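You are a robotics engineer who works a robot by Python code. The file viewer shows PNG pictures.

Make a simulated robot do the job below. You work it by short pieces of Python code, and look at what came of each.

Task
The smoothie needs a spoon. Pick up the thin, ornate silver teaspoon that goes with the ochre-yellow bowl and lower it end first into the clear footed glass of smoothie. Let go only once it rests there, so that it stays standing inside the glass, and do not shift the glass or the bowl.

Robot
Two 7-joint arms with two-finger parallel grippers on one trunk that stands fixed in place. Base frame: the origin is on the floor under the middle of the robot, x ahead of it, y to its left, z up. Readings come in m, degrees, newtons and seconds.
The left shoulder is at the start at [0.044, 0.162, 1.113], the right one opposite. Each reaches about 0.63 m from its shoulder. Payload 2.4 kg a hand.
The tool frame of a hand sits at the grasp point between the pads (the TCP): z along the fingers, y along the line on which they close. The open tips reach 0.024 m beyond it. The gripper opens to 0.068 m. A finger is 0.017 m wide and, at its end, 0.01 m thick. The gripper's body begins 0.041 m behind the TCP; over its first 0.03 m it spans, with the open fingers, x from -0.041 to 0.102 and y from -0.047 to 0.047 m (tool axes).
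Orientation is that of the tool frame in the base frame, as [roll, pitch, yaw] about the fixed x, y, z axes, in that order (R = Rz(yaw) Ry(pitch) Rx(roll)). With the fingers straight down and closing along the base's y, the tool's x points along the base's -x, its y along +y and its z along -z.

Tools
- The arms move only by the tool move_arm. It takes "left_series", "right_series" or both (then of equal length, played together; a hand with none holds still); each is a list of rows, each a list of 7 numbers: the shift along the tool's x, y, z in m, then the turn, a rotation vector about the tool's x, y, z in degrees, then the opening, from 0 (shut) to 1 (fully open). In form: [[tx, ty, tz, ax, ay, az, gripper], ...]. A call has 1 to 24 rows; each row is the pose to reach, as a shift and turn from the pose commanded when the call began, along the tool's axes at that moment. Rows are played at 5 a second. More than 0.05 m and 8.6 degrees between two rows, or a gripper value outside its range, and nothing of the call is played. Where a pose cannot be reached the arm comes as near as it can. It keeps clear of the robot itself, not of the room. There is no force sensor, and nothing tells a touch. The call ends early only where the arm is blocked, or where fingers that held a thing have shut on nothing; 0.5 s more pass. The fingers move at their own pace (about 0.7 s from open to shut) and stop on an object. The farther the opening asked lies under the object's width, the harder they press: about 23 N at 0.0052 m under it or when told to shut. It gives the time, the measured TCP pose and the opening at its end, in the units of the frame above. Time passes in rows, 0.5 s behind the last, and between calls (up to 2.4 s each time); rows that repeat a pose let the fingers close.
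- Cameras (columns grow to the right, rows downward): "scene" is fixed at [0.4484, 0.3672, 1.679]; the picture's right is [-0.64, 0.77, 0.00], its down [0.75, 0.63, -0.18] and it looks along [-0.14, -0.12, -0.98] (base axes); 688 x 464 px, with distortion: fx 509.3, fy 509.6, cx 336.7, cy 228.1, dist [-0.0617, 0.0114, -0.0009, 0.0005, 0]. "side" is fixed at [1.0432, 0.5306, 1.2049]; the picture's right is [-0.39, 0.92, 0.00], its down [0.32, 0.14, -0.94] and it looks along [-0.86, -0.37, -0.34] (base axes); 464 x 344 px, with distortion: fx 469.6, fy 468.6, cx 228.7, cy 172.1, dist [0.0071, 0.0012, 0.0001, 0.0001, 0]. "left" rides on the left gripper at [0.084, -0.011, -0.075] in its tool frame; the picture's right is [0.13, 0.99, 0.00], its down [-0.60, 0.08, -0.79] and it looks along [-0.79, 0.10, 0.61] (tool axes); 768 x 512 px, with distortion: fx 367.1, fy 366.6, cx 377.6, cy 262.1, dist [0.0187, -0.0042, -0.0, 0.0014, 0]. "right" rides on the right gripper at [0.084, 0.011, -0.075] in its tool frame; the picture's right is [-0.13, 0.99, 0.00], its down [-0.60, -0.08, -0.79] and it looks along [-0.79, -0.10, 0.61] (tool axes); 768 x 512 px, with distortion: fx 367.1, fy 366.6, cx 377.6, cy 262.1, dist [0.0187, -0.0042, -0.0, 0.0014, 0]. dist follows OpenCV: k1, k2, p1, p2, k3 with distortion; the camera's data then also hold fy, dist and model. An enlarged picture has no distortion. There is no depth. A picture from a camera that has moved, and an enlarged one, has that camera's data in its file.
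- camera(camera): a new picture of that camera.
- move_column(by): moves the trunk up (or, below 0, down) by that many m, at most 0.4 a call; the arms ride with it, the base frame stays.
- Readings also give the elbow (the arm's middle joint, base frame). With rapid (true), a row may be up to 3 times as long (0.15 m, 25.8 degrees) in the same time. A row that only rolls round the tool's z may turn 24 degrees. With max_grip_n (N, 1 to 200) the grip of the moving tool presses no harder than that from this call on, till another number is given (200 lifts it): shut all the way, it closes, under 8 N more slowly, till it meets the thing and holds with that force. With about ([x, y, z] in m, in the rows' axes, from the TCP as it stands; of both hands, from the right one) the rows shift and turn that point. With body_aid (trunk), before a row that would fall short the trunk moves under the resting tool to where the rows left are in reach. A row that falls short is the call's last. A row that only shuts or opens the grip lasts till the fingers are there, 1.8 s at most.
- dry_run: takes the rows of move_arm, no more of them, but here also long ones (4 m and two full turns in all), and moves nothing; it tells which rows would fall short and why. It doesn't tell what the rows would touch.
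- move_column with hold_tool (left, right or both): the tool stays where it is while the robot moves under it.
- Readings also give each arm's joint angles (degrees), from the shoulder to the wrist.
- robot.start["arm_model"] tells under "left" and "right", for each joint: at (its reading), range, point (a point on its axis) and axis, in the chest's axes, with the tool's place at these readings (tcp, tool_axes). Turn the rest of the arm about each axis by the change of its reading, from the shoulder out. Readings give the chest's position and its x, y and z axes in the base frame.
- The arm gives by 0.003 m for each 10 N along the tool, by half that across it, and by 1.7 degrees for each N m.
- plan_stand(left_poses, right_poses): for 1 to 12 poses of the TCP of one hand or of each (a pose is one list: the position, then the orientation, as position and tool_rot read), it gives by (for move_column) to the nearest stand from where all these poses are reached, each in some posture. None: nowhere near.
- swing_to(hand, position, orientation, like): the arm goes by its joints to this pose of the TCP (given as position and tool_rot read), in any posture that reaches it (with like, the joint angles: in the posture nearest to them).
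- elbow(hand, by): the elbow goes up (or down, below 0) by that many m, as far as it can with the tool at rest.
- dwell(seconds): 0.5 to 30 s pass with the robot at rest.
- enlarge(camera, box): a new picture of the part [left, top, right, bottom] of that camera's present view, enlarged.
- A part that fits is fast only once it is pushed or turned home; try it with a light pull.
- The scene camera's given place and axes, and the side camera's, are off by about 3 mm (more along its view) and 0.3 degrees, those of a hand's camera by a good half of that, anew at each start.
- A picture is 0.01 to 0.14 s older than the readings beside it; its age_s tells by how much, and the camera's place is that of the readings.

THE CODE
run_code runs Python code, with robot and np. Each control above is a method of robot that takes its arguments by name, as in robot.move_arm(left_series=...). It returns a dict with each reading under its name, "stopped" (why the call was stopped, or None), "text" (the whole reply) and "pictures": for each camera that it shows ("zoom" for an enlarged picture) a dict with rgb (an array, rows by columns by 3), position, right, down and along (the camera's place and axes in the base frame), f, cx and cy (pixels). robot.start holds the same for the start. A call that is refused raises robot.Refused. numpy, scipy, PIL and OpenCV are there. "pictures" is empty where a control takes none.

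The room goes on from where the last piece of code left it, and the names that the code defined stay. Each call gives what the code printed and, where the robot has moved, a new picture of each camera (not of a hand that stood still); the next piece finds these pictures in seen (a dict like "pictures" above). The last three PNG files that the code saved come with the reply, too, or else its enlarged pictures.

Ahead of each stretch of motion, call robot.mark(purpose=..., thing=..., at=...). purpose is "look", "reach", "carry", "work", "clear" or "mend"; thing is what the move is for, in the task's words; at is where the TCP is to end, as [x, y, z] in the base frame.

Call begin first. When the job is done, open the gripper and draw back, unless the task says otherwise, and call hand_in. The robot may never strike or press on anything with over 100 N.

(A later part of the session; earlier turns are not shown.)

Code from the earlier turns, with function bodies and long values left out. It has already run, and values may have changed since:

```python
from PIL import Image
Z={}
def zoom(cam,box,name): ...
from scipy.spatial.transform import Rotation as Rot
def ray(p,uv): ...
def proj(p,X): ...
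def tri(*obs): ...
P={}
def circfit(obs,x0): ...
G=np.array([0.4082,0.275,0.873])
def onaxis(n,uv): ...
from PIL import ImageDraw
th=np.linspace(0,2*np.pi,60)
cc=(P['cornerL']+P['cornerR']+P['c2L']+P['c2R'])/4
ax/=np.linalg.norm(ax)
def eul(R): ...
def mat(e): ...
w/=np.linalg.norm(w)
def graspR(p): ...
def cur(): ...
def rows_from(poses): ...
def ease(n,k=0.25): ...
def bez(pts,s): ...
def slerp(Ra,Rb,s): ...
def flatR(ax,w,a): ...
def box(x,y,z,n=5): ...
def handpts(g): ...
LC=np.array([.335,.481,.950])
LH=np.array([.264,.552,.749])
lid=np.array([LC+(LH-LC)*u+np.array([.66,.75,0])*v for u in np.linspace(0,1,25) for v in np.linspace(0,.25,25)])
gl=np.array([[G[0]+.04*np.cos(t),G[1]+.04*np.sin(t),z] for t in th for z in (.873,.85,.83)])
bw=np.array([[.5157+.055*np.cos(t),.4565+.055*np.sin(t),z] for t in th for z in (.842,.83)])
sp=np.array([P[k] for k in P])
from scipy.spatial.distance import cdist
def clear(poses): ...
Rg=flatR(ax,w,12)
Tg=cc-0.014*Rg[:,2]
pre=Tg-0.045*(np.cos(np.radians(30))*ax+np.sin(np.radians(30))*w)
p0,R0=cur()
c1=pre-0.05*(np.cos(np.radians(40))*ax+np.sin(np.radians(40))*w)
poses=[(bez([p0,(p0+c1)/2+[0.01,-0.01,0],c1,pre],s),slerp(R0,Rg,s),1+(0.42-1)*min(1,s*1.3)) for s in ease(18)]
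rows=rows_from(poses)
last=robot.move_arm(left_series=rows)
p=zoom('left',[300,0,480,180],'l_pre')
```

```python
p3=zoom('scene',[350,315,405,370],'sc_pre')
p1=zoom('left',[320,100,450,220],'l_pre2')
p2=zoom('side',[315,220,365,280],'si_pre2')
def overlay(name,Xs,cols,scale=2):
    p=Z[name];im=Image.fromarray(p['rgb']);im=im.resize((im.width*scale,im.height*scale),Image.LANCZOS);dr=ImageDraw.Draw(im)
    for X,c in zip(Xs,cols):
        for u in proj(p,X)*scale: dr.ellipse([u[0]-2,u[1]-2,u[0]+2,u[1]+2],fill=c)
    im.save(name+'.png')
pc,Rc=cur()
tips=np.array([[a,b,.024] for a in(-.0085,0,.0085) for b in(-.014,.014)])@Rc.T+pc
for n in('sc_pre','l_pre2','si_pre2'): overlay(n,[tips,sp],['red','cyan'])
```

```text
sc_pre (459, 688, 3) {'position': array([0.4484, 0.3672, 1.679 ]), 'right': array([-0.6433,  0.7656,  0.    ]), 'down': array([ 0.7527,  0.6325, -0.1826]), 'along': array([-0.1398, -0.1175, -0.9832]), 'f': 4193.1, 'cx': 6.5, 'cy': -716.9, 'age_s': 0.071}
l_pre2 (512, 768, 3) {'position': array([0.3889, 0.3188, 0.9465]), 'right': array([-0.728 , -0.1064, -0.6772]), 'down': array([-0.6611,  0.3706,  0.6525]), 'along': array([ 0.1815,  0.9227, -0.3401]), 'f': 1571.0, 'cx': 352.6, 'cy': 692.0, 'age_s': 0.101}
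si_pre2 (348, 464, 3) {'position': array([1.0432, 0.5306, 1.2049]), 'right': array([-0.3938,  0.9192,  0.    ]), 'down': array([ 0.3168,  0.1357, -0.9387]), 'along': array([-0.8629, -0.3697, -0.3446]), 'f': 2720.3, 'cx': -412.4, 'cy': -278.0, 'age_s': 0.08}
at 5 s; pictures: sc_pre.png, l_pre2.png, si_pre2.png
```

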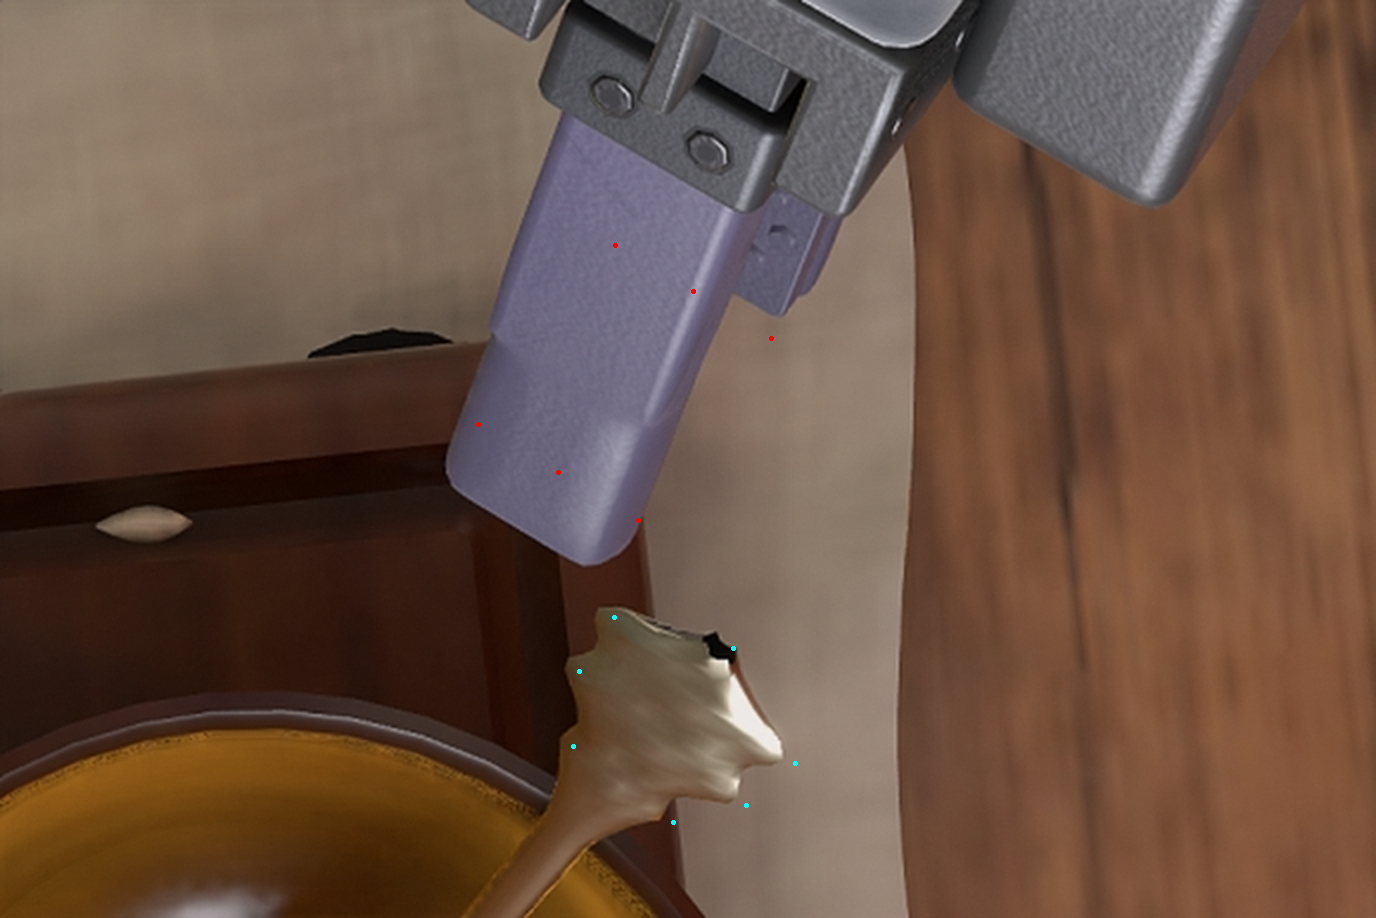

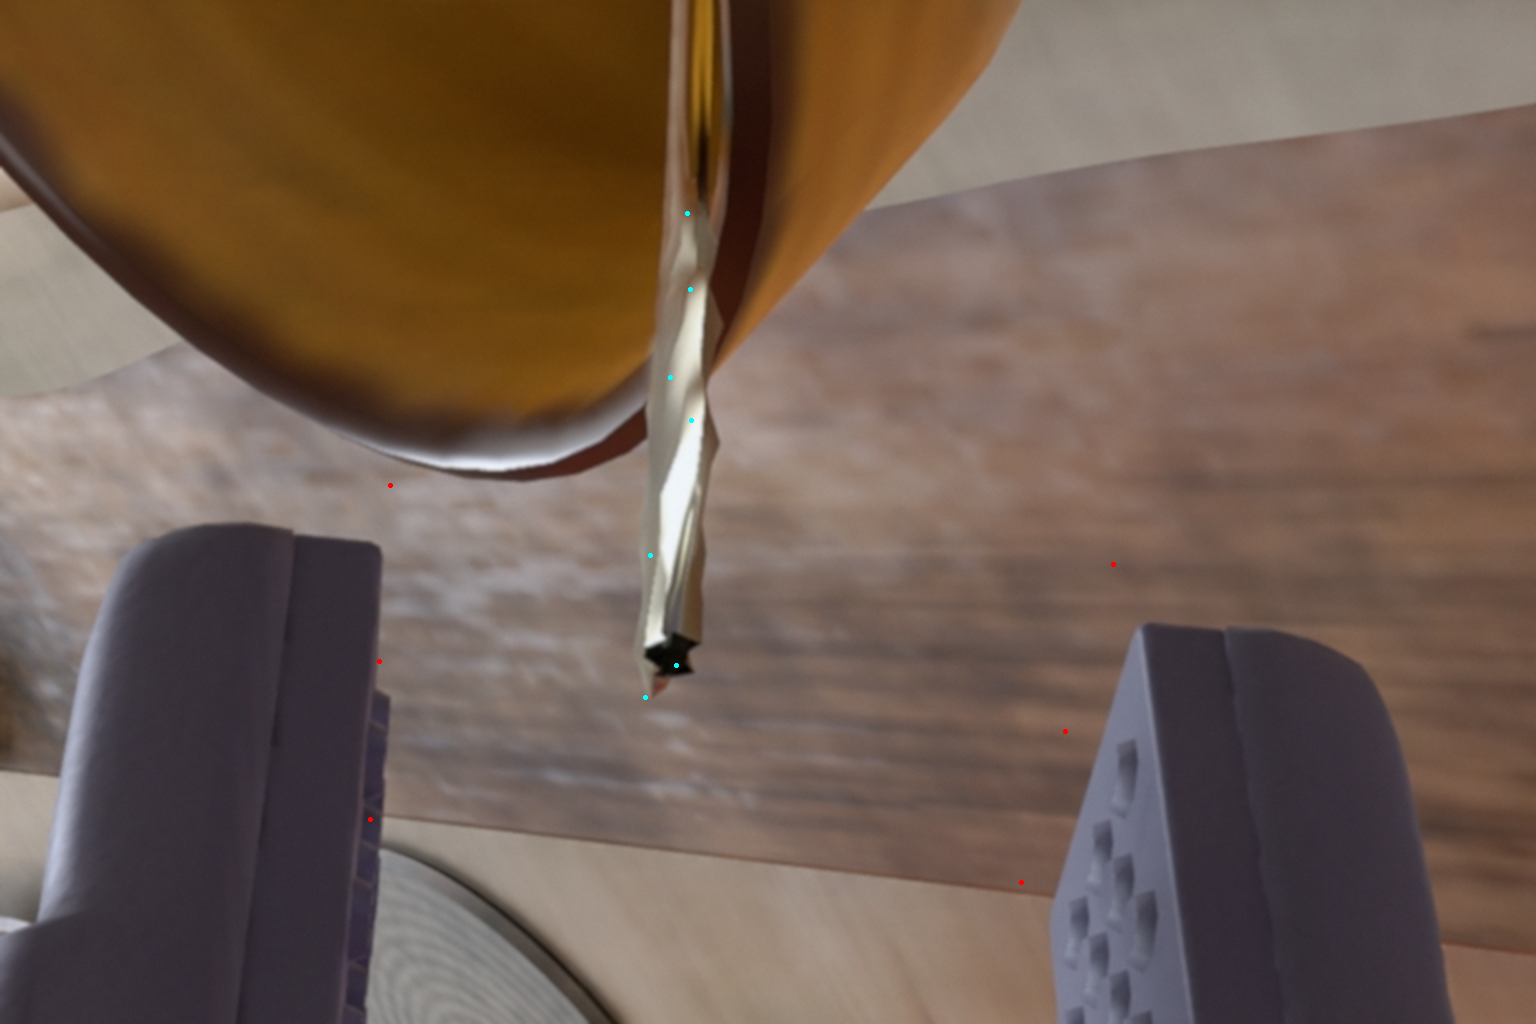

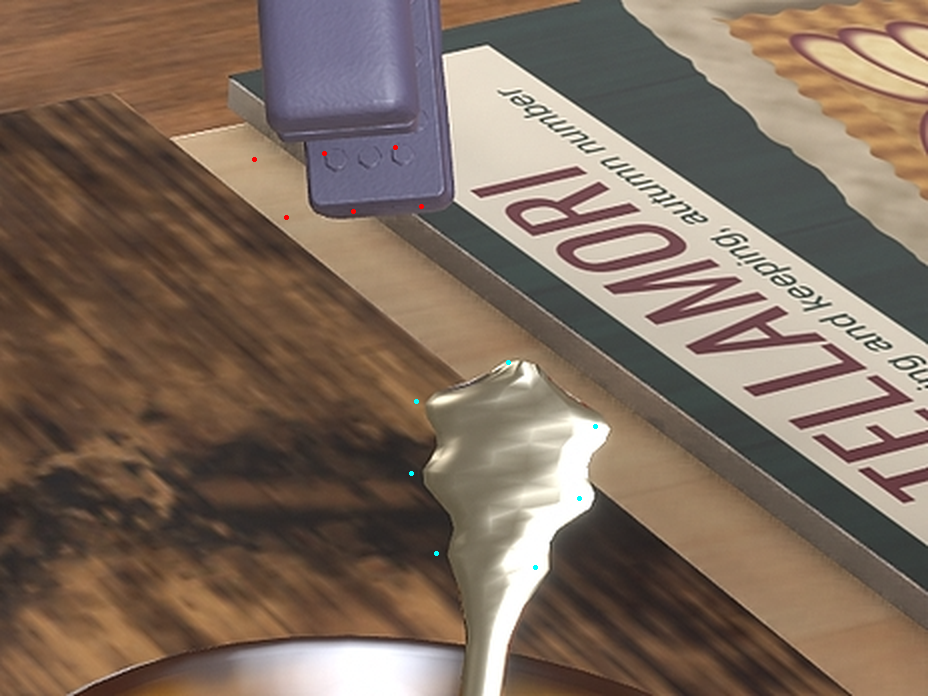

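```python
def onplane(n,uv,X0,nr):
    o,d=ray(Z[n],uv);return o+d*((X0-o)@nr)/(d@nr)
nrm=np.cross(ax,w);nrm*=np.sign(nrm[2])
for uv in[(670,650),(675,560),(680,440),(687,320),(690,230),(698,100),(702,0)]:
    X=onplane('l_pre2',np.array(uv)/2,cc,w);print(X,round((X-cc)@ax,4),round((X-cc)@nrm,4))
print(nrm,Rc[:,1],Rg[:,1])
```

```text
[0.443  0.4504 0.8703] -0.0097 -0.0004
[0.4467 0.4508 0.8659] -0.004 -0.0005
[0.4518 0.4512 0.86  ] 0.0039 -0.0005
[0.4571 0.4517 0.8537] 0.0122 -0.0006
[0.4614 0.4521 0.8489] 0.0186 -0.0006
[0.4676 0.4527 0.8415] 0.0282 -0.0008
[0.4726 0.4531 0.8357] 0.0359 -0.0008
[ 0.7542 -0.0149  0.6564] [-0.7553  0.0197 -0.655 ] [-0.7542  0.0149 -0.6564]
at 5 s; pictures: none, as the robot has not moved
```

```python
Tg2=Tg+0.0005*nrm-0.0015*w+0.0012*ax
robot.mark(purpose='reach',thing='silver teaspoon',at=list(map(float,Tg2)))
p0,R0=cur()
poses=[(p0+(Tg2-p0)*s,slerp(R0,Rg,s),0.42) for s in ease(6,.35)]+[(Tg2,Rg,0.0)]
last=robot.move_arm(left_series=rows_from(poses),max_grip_n=8);print(last['text'])
p1=zoom('left',[300,60,480,240],'l_g')
p2=zoom('side',[285,240,389,344],'si_g')
p3=zoom('scene',[305,335,405,435],'sc_g')
```

```text
time_s: 8.1
left_position: [0.4422, 0.4467, 0.8725]
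left_tool_rot: [-137.5, 11.6, -80.3]
left_opening: 0.0016
left_joint angles: [29.5, 64.9, -25.1, 78.0, 46.7, -46.3, 103.5]
left_elbow: [0.1096, 0.3744, 1.0194]
right_position: [0.3774, 0.0068, 1.1131]
right_tool_rot: [-179.9, -0.1, -180.0]
right_opening: 0.0681
right_joint angles: [111.3, 8.1, -71.1, 71.6, -81.1, 114.4, -112.0]
right_elbow: [0.2722, -0.1726, 1.1867]
left joints allow a turn about the tool's z of: [290.0, -210.0]
trunk travel left (down, up): [-0.328, 0.522]
chest position: [0.0302, 0.0024, 1.1145]
chest axes: [[0.9946, -0.0003, -0.1037], [0.0, 1.0, -0.0024], [0.1037, 0.0024, 0.9946]]
l_g (512, 768, 3) {'position': array([0.4169, 0.3472, 0.918 ]), 'right': array([-0.7227, -0.1132, -0.6817]), 'down': array([-0.6662,  0.3762,  0.6438]), 'along': array([ 0.1836,  0.9196, -0.3474]), 'f': 1048.7, 'cx': 348.9, 'cy': 574.9, 'age_s': 0.077}
si_g (348, 464, 3) {'position': array([1.0432, 0.5306, 1.2049]), 'right': array([-0.3938,  0.9192,  0.    ]), 'down': array([ 0.3168,  0.1357, -0.9387]), 'along': array([-0.8629, -0.3697, -0.3446]), 'f': 1569.8, 'cx': -129.7, 'cy': -227.3, 'age_s': 0.089}
sc_g (459, 688, 3) {'position': array([0.4484, 0.3672, 1.679 ]), 'right': array([-0.6433,  0.7656,  0.    ]), 'down': array([ 0.7527,  0.6325, -0.1826]), 'along': array([-0.1398, -0.1175, -0.9832]), 'f': 2286.2, 'cx': 260.9, 'cy': -481.2, 'age_s': 0.08}
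at 8 s; pictures: scene, left, side, l_g.png, si_g.png, sc_g.png
```

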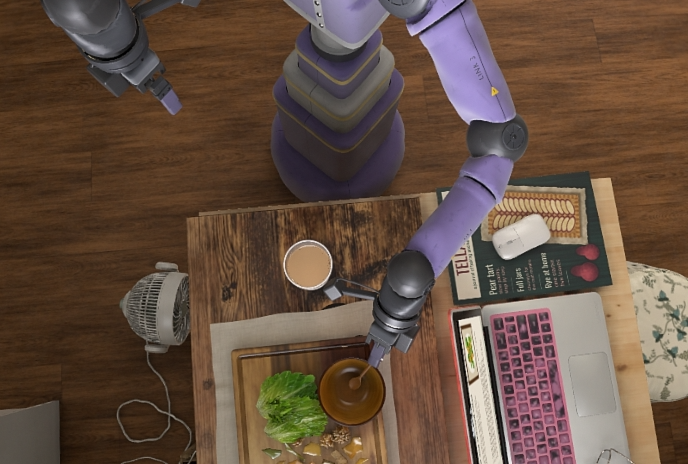

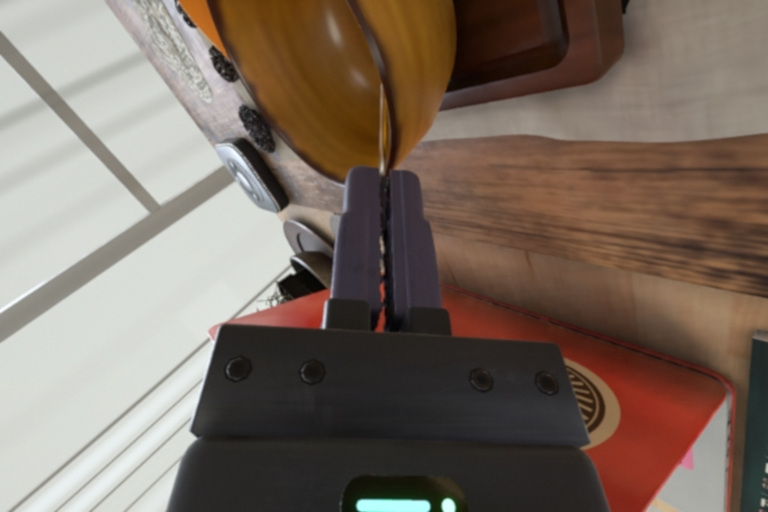

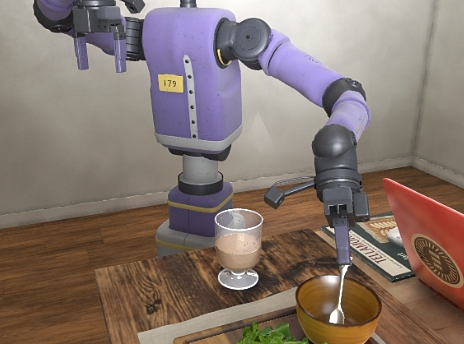

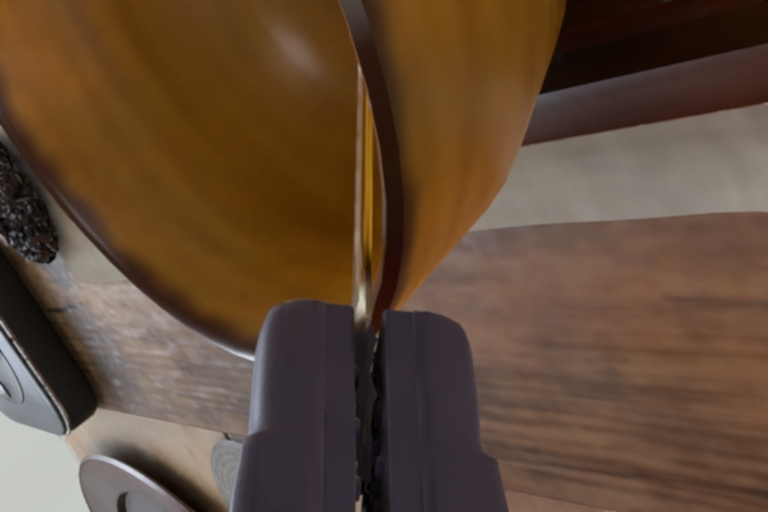

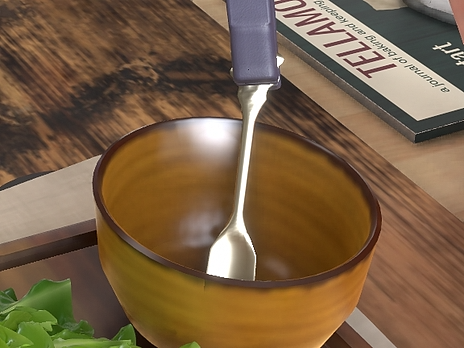

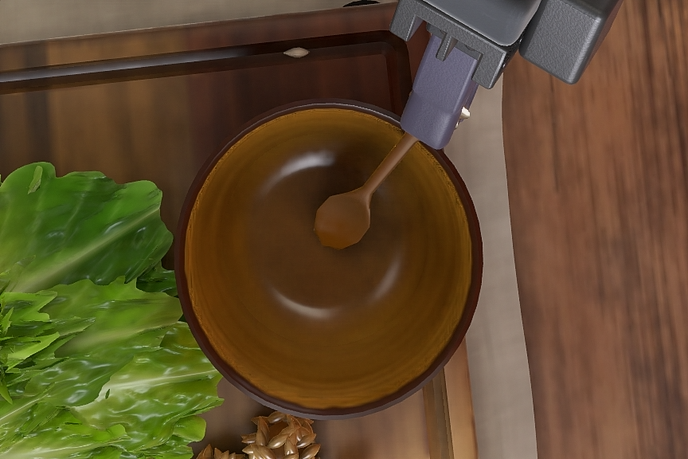

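```python
pg,Rgm=cur()
tipw=np.array([.5185,.4555,.784]);tipT=Rgm.T@(tipw-pg);print(tipT)
def placeR(t): return flatR(np.array([np.sin(np.radians(t)),0,-np.cos(np.radians(t))]),np.array([0,1.,0]),12)
Rp=placeR(11)
tipE=np.array([G[0],G[1],0.88])
ctrl=[tipw,tipw+[-0.005,0,0.085],tipw+[-0.012,-0.01,0.16],tipE+[0.005,0.01,0.075],tipE]
poses=[]
for s in ease(20):
    R=slerp(Rgm,Rp,np.clip((s-0.03)/0.75,0,1));t=bez(ctrl,s);poses.append((t-R@tipT,R,0))
    S=np.array([t+(poses[-1][0]-t)*u for u in np.linspace(0,.8,20)])
    print(t,round(cdist(S,bw).min(),3),round(cdist(S,gl).min(),3))
clear(poses)
rows=rows_from(poses)
print(robot.dry_run(left_series=rows_from(poses+[(poses[-1][0]-[0,0,.1],Rp,0)]))['text'])
```

```text
[0.0219 0.0015 0.1151]
[0.5184 0.4555 0.7863] 0.007 0.14
[0.5179 0.4554 0.7931] 0.011 0.14
[0.5172 0.4552 0.8043] 0.019 0.14
[0.5158 0.4542 0.8195] 0.03 0.141
[0.5134 0.4515 0.8382] 0.04 0.144
[0.5096 0.4463 0.8576] 0.046 0.146
[0.5044 0.4384 0.8752] 0.047 0.143
[0.4975 0.4276 0.8907] 0.053 0.136
[0.4892 0.4139 0.9037] 0.062 0.125
[0.4794 0.3977 0.9141] 0.073 0.11
[0.4685 0.3793 0.9215] 0.087 0.094
[0.4569 0.3595 0.9256] 0.102 0.078
[0.445  0.3391 0.9262] 0.118 0.063
[0.4335 0.3193 0.9231] 0.133 0.051
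[0.4231 0.3014 0.916 ] 0.146 0.044
[0.4155 0.288  0.9061] 0.155 0.042
[0.4111 0.2803 0.8961] 0.159 0.041
[0.4091 0.2767 0.8876] 0.161 0.041
[0.4084 0.2753 0.8819] 0.161 0.041
[0.4082 0.275  0.88  ] 0.161 0.041
[0.4421 0.4467 0.8748] [0.034, 0.022, 0.012, 0.002]
[0.4416 0.4466 0.8816] [0.032, 0.027, 0.018, 0.002]
[0.4428 0.4466 0.8944] [0.033, 0.038, 0.028, 0.004]
[0.4445 0.446  0.9121] [0.042, 0.056, 0.044, 0.017]
[0.4461 0.4438 0.9338] [0.049, 0.078, 0.065, 0.037]
[0.4468 0.4392 0.9563] [0.06, 0.101, 0.087, 0.06]
[0.4463 0.4318 0.9768] [0.075, 0.123, 0.108, 0.081]
[0.4443 0.4215 0.9949] [0.093, 0.142, 0.127, 0.1]
[0.4409 0.4084 1.0104] [0.112, 0.145, 0.145, 0.118]
[0.4363 0.3928 1.0229] [0.13, 0.145, 0.161, 0.135]
[0.4306 0.375  1.0322] [0.142, 0.144, 0.175, 0.151]
[0.4242 0.3557 1.038 ] [0.154, 0.143, 0.188, 0.166]
[0.4176 0.3359 1.0401] [0.166, 0.141, 0.197, 0.179]
[0.4115 0.3167 1.0381] [0.178, 0.138, 0.203, 0.189]
[0.4022 0.2988 1.0313] [0.188, 0.132, 0.208, 0.196]
[0.3946 0.2855 1.0214] [0.195, 0.123, 0.209, 0.2]
[0.3902 0.2778 1.0113] [0.199, 0.112, 0.208, 0.2]
[0.3882 0.2741 1.0028] [0.2, 0.104, 0.205, 0.198]
[0.3874 0.2728 0.9972] [0.199, 0.098, 0.202, 0.195]
[0.3873 0.2725 0.9953] [0.198, 0.096, 0.201, 0.195]
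every row is in reach
at 8 s; pictures: scene, side
```

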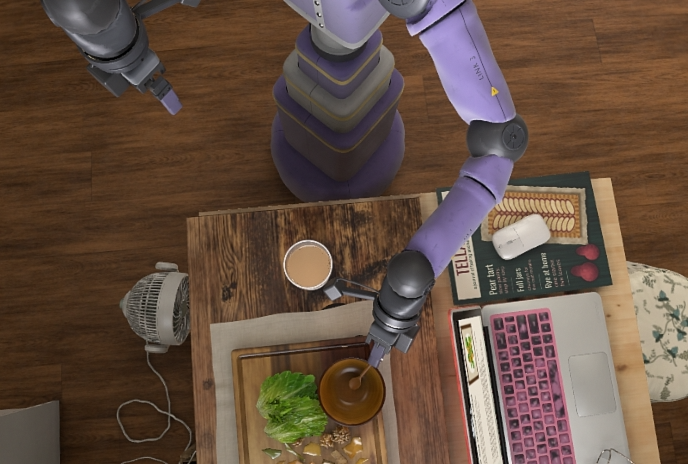

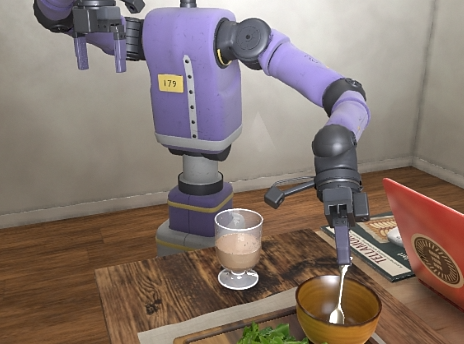

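```python
robot.mark(purpose='carry',thing='silver teaspoon',at=list(map(float,poses[-1][0])))
last=robot.move_arm(left_series=rows);print(last['text'])
p1=zoom('left',[240,0,520,190],'l_c')
p2=zoom('side',[195,130,285,240],'si_c')
p3=zoom('scene',[265,205,365,305],'sc_c')
pc,Rc=cur()
for n in('l_c','si_c','sc_c'):print(n,proj(Z[n],pc+Rc@tipT))
```

```text
time_s: 12.5
left_position: [0.3851, 0.2723, 0.9954]
left_tool_rot: [-169.0, 11.8, -87.8]
left_opening: 0.0022
left_joint angles: [80.7, 61.2, -60.1, 106.6, 70.5, -107.7, 129.0]
left_elbow: [0.1802, 0.362, 1.0912]
right_position: [0.3776, 0.007, 1.1128]
right_tool_rot: [-180.0, -0.1, -179.9]
right_opening: 0.0681
right_joint angles: [111.3, 8.0, -71.2, 71.6, -81.1, 114.4, -112.0]
right_elbow: [0.2729, -0.1699, 1.184]
left joints allow a turn about the tool's z of: [300.0, -40.0]
trunk travel left (down, up): [-0.328, 0.522]
chest position: [0.0299, 0.0015, 1.1134]
chest axes: [[0.9946, -0.0002, -0.1039], [0.0, 1.0, -0.0017], [0.1039, 0.0017, 0.9946]]
l_c (512, 768, 3) {'position': array([0.3869, 0.1732, 1.0518]), 'right': array([-0.9695, -0.1262, -0.2103]), 'down': array([-0.2444,  0.4251,  0.8716]), 'along': array([-0.0205,  0.8963, -0.4429]), 'f': 997.8, 'cx': 378.0, 'cy': 707.3, 'age_s': 0.104}
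si_c (348, 464, 3) {'position': array([1.0432, 0.5306, 1.2049]), 'right': array([-0.3938,  0.9192,  0.    ]), 'down': array([ 0.3168,  0.1357, -0.9387]), 'along': array([-0.8629, -0.3697, -0.3446]), 'f': 1481.9, 'cx': 196.2, 'cy': 133.1, 'age_s': 0.083}
sc_c (459, 688, 3) {'position': array([0.4484, 0.3672, 1.679 ]), 'right': array([-0.6433,  0.7656,  0.    ]), 'down': array([ 0.7527,  0.6325, -0.1826]), 'along': array([-0.1398, -0.1175, -0.9832]), 'f': 2329.5, 'cx': 443.7, 'cy': 105.8, 'age_s': 0.074}
l_c [[409.1881  42.8198]]
si_c [[227.5219 266.7044]]
sc_c [[318.3946 266.082 ]]
at 13 s; pictures: scene, left, side, l_c.png, si_c.png, sc_c.png
```

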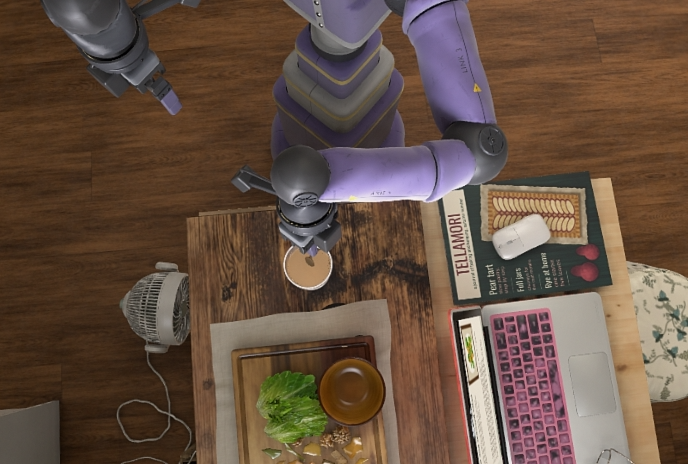

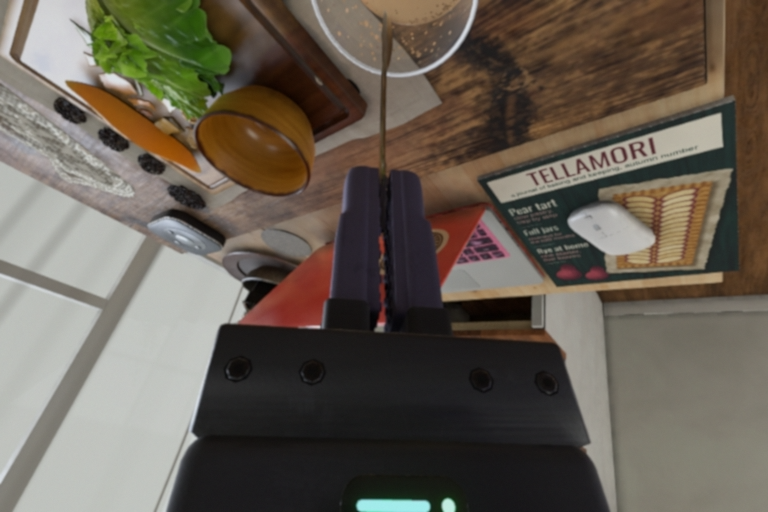

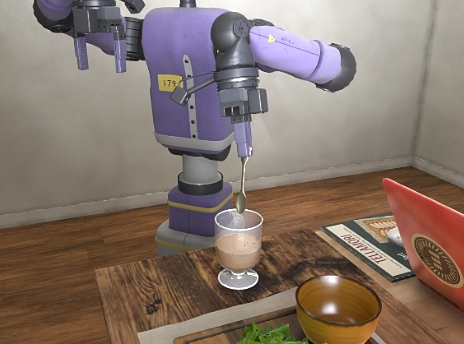

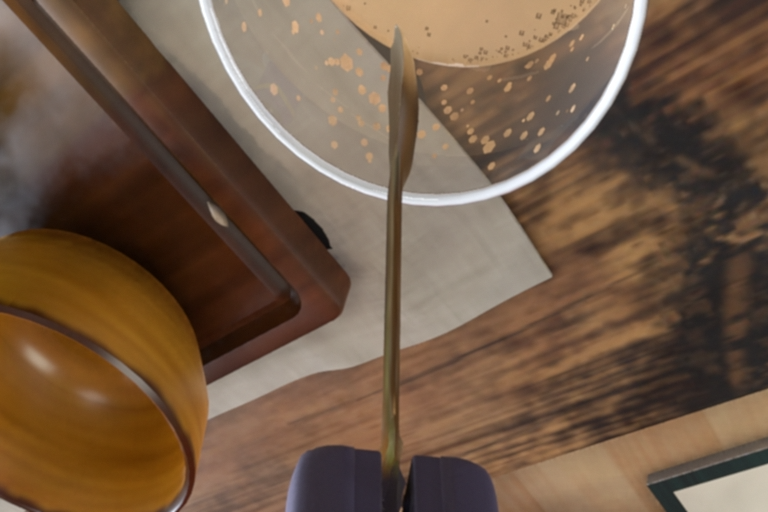

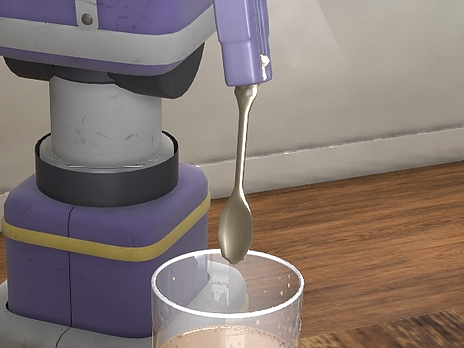

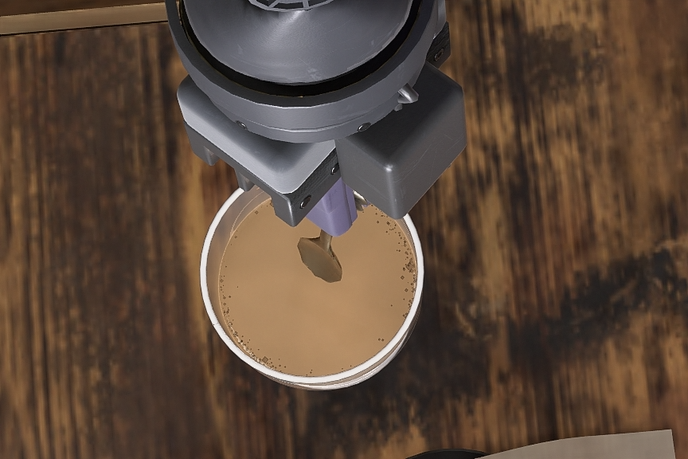

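```python
p2=zoom('side',[210,183,268,241],'si_c2')
p2=zoom('side',[215,135,273,193],'si_c3')
X,e=tri(('l_c',(398,28)),('si_c',(233,264)));print('tip',X,e,Rc.T@(X-pc))
print(circfit({'l_c':[(200,0),(240,92),(300,157),(440,206),(560,160),(620,85),(648,0)],'si_c':[(151,283),(304,283),(228,249),(228,319)]},[.4,.27,.87,.04]))
# inner bottom from the two silhouettes of the smoothie
def sil(n,uv):
    o,d=ray(Z[n],uv);out=[]
    for z in(.78,.785,.79,.795,.80,.805):
        X=o+d*(z-o[2])/d[2];out.append((z,round(float(np.hypot(*(X[:2]-G[:2]))),4)))
    return out
print(sil('si_glass2',(227,214.5)));print(sil('l_glass',(378,116)));print('stem',sil('si_glass2',(227,241)))
tips=np.array([[a,b,.024] for a in(-.0085,0,.0085) for b in(-.001,.001)])@Rc.T+pc
rimp=np.stack([G[0]+.039*np.cos(th),G[1]+.039*np.sin(th),G[2]+0*th],1)
for n in('si_c2','si_c3'): overlay(n,[tips,rimp,X],['red','cyan','lime'],3)
```

```text
si_c2 (348, 464, 3) {'position': array([1.0432, 0.5306, 1.2049]), 'right': array([-0.3938,  0.9192,  0.    ]), 'down': array([ 0.3168,  0.1357, -0.9387]), 'along': array([-0.8629, -0.3697, -0.3446]), 'f': 2812.8, 'cx': 170.3, 'cy': -65.7, 'age_s': 0.083}
si_c3 (348, 464, 3) {'position': array([1.0432, 0.5306, 1.2049]), 'right': array([-0.3938,  0.9192,  0.    ]), 'down': array([ 0.3168,  0.1357, -0.9387]), 'along': array([-0.8629, -0.3697, -0.3446]), 'f': 2812.8, 'cx': 140.2, 'cy': 222.7, 'age_s': 0.083}
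tip [0.4064 0.2754 0.8808] [0.0028, 0.0028] [0.0212 0.0005 0.1147]
(array([0.4065, 0.2735, 0.8713, 0.0388]), np.float64(0.002435484720946554))
[(0.78, 0.0055), (0.785, 0.0134), (0.79, 0.0214), (0.795, 0.0294), (0.8, 0.0374), (0.805, 0.0454)]
[(0.78, 0.0196), (0.785, 0.0227), (0.79, 0.0259), (0.795, 0.029), (0.8, 0.0322), (0.805, 0.0353)]
stem [(0.78, 0.0188), (0.785, 0.0266), (0.79, 0.0345), (0.795, 0.0423), (0.8, 0.0501), (0.805, 0.058)]
at 13 s; pictures: si_c2.png, si_c3.png
```

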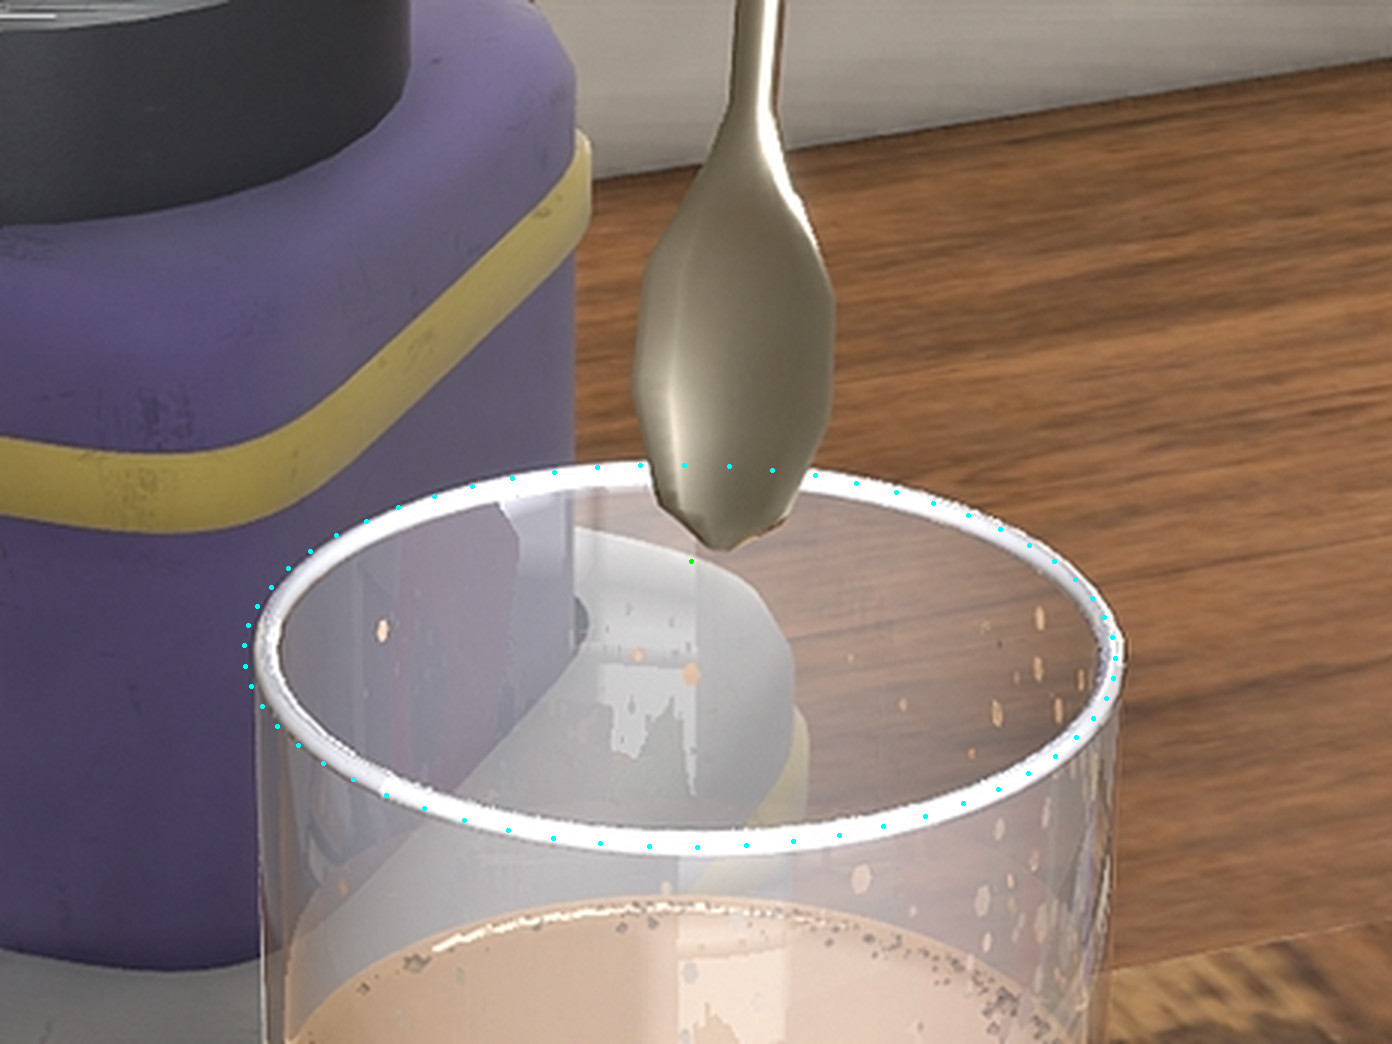

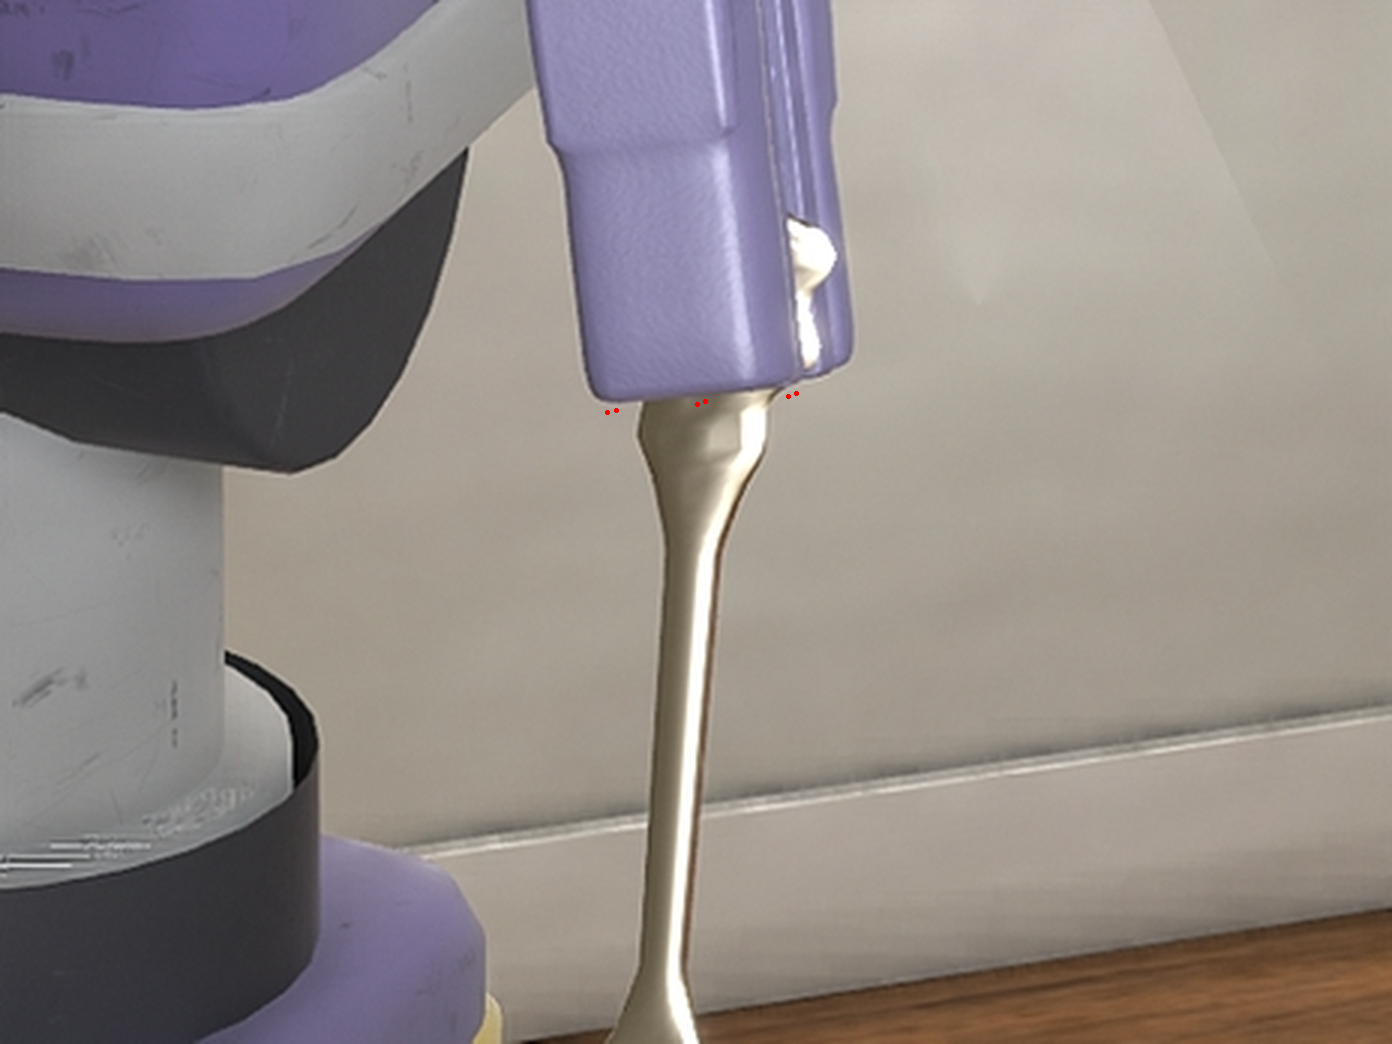

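```python
import cv2
tipT=Rc.T@(X-pc);tip0=X.copy();pc0,Rc0=pc.copy(),Rc.copy()
zoom('left',[345,110,425,190],'l_ref')
zoom('side',[190,200,290,300],'si_ref')
Rp=placeR(8);tE=tip0+[0.0005,-0.002,-0.092]
poses=[]
for s in ease(11,.4):
    R=slerp(Rc,Rp,s);poses.append((tip0+(tE-tip0)*s-R@tipT,R,0))
robot.mark(purpose='carry',thing='silver teaspoon',at=list(map(float,poses[-1][0])))
last=robot.move_arm(left_series=rows_from(poses));print(poses[-1][0],last['text'][:260])
def look(i):
    zoom('left',[345,110,425,190],f'l_d{i}')
    zoom('left',[200,20,570,220],f'lw_d{i}')
    zoom('side',[210,183,268,241],f'si_d{i}')
look(0)
```

```text
l_ref (512, 768, 3) {'position': array([0.3869, 0.1732, 1.0518]), 'right': array([-0.9695, -0.1262, -0.2103]), 'down': array([-0.2444,  0.4251,  0.8716]), 'along': array([-0.0205,  0.8963, -0.4429]), 'f': 2356.5, 'cx': 336.7, 'cy': 974.6, 'age_s': 0.104}
si_ref (348, 464, 3) {'position': array([1.0432, 0.5306, 1.2049]), 'right': array([-0.3938,  0.9192,  0.    ]), 'down': array([ 0.3168,  0.1357, -0.9387]), 'along': array([-0.8629, -0.3697, -0.3446]), 'f': 1633.0, 'cx': 192.6, 'cy': -97.4, 'age_s': 0.083}
[0.3912 0.2703 0.9043] time_s: 15.0
left_position: [0.3937, 0.2711, 0.9075]
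left_tool_rot: [-171.8, 12.0, -88.2]
left_opening: 0.0022
left_joint angles: [70.7, 59.2, -67.3, 101.8, 63.2, -94.7, 129.6]
left_elbow: [0.1792, 0.3551, 1.0615]
right_position: [0.3769, 0.0067, 1.1131]
right
l_d0 (512, 768, 3) {'position': array([0.3966, 0.1728, 0.9635]), 'right': array([-0.9774, -0.1281, -0.1684]), 'down': array([-0.2074,  0.4234,  0.8818]), 'along': array([-0.0416,  0.8968, -0.4405]), 'f': 2356.5, 'cx': 336.7, 'cy': 974.6, 'age_s': 0.084}
lw_d0 (512, 768, 3) {'position': array([0.3966, 0.1728, 0.9635]), 'right': array([-0.9774, -0.1281, -0.1684]), 'down': array([-0.2074,  0.4234,  0.8818]), 'along': array([-0.0416,  0.8968, -0.4405]), 'f': 765.8, 'cx': 369.5, 'cy': 545.4, 'age_s': 0.084}
si_d0 (348, 464, 3) {'position': array([1.0432, 0.5306, 1.2049]), 'right': array([-0.3938,  0.9192,  0.    ]), 'down': array([ 0.3168,  0.1357, -0.9387]), 'along': array([-0.8629, -0.3697, -0.3446]), 'f': 2812.8, 'cx': 170.3, 'cy': -65.7, 'age_s': 0.096}
at 15 s; pictures: scene, left, side, l_d0.png, lw_d0.png, si_d0.png
```

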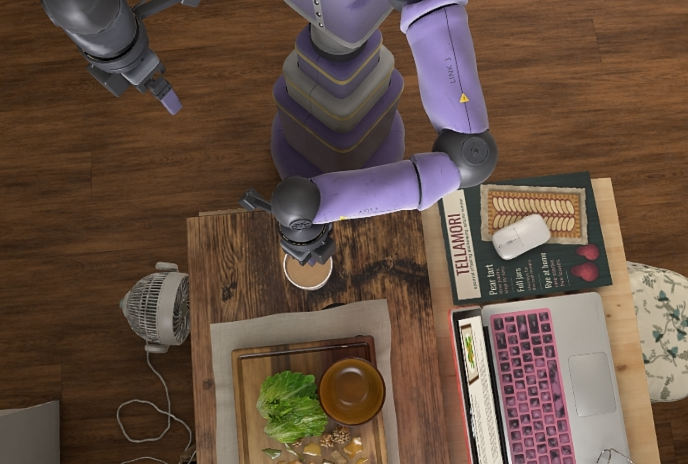

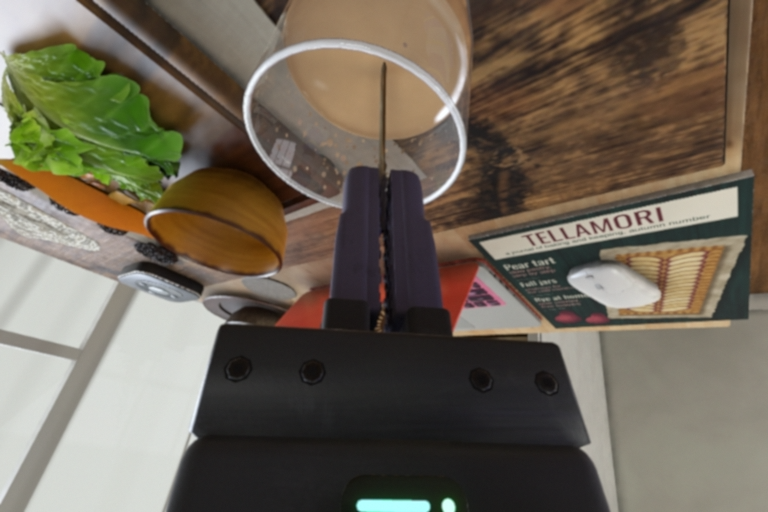

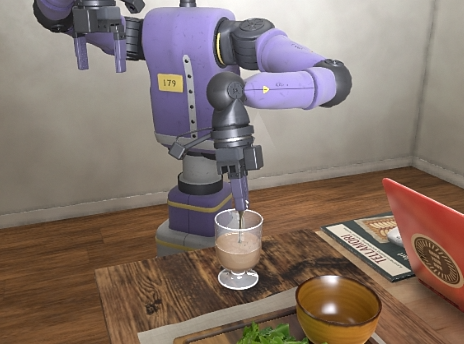

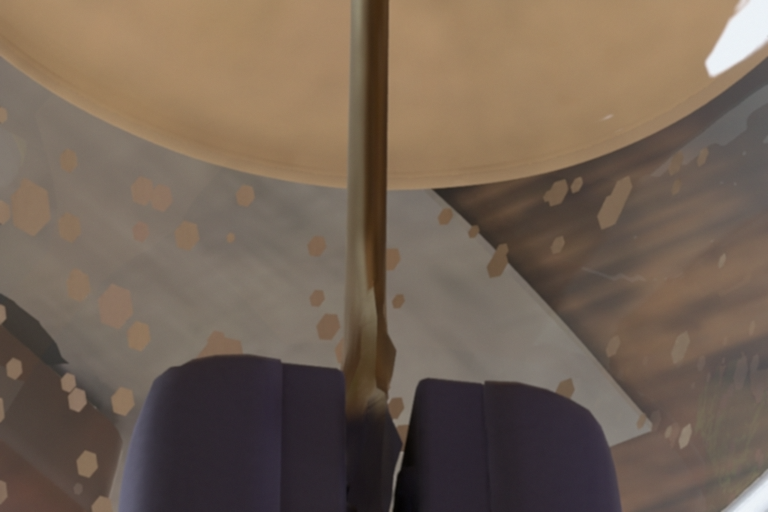

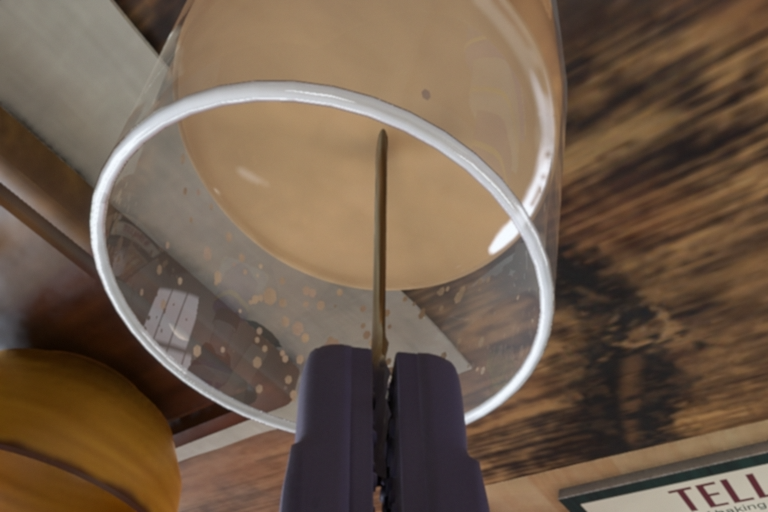

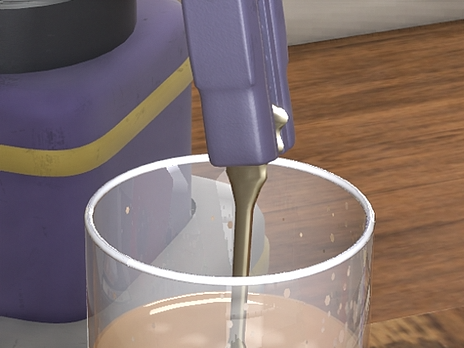

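```python
print(last['text'])
zoom('side',[190,200,290,300],'si_now')
a=Z['l_ref']['rgb'][:,270:470];b=Z['l_d0']['rgb'][:,270:470]
Image.fromarray(np.hstack([a,b])).resize((800,1024),Image.LANCZOS).save('cmp.png')
a=Z['si_c3']['rgb'];b=Z['si_d0']['rgb']
Image.fromarray(np.hstack([a[0:310,160:310],b[33:343,170:320]])).resize((1050,1085),Image.LANCZOS).save('cmp2.png')
Image.fromarray(np.hstack([Z['si_glass']['rgb'],Z['si_now']['rgb']])).resize((1392,522),Image.LANCZOS).save('cmp3.png')
pc,Rc=cur()
tl=np.array([[a,b,.024] for a in(-.0085,0,.0085) for b in(-.001,)])
print(proj(Z['si_c3'],tl@Rc0.T+pc0),proj(Z['si_d0'],tl@Rc.T+pc))
print('tip',pc+Rc@tipT)
print(circfit({'lw_d0':[(90,232),(275,80),(556,295),(130,133),(440,125),(520,200),(130,335),(230,410),(510,393)],'si_d0':[(84,216),(376,216),(229,153),(229,286)]},[.4,.27,.87,.04]))
```

```text
time_s: 15.0
left_position: [0.3937, 0.2711, 0.9075]
left_tool_rot: [-171.8, 12.0, -88.2]
left_opening: 0.0022
left_joint angles: [70.7, 59.2, -67.3, 101.8, 63.2, -94.7, 129.6]
left_elbow: [0.1792, 0.3551, 1.0615]
right_position: [0.3769, 0.0067, 1.1131]
right_tool_rot: [-180.0, -0.1, -179.9]
right_opening: 0.0681
right_joint angles: [111.2, 8.0, -71.2, 71.6, -81.2, 114.3, -112.0]
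right_elbow: [0.2738, -0.1714, 1.1865]
left joints allow a turn about the tool's z of: [300.0, -60.0]
trunk travel left (down, up): [-0.328, 0.522]
chest position: [0.0292, 0.0014, 1.1143]
chest axes: [[0.9947, -0.0001, -0.1029], [0.0, 1.0, -0.0014], [0.1029, 0.0014, 0.9947]]
si_now (348, 464, 3) {'position': array([1.0432, 0.5306, 1.2049]), 'right': array([-0.3938,  0.9192,  0.    ]), 'down': array([ 0.3168,  0.1357, -0.9387]), 'along': array([-0.8629, -0.3697, -0.3446]), 'f': 1633.0, 'cx': 192.6, 'cy': -97.4, 'age_s': 0.096}
[[262.7793 132.0817]
 [232.5649 134.8071]
 [202.6278 137.5074]] [[274.0162 161.7954]
 [244.9423 163.0311]
 [216.1311 164.2557]]
tip [0.4095 0.2744 0.792 ]
(array([0.4073, 0.2744, 0.8722, 0.0395]), np.float64(0.0021146259205034393))
at 15 s; pictures: cmp.png, cmp2.png, cmp3.png
```

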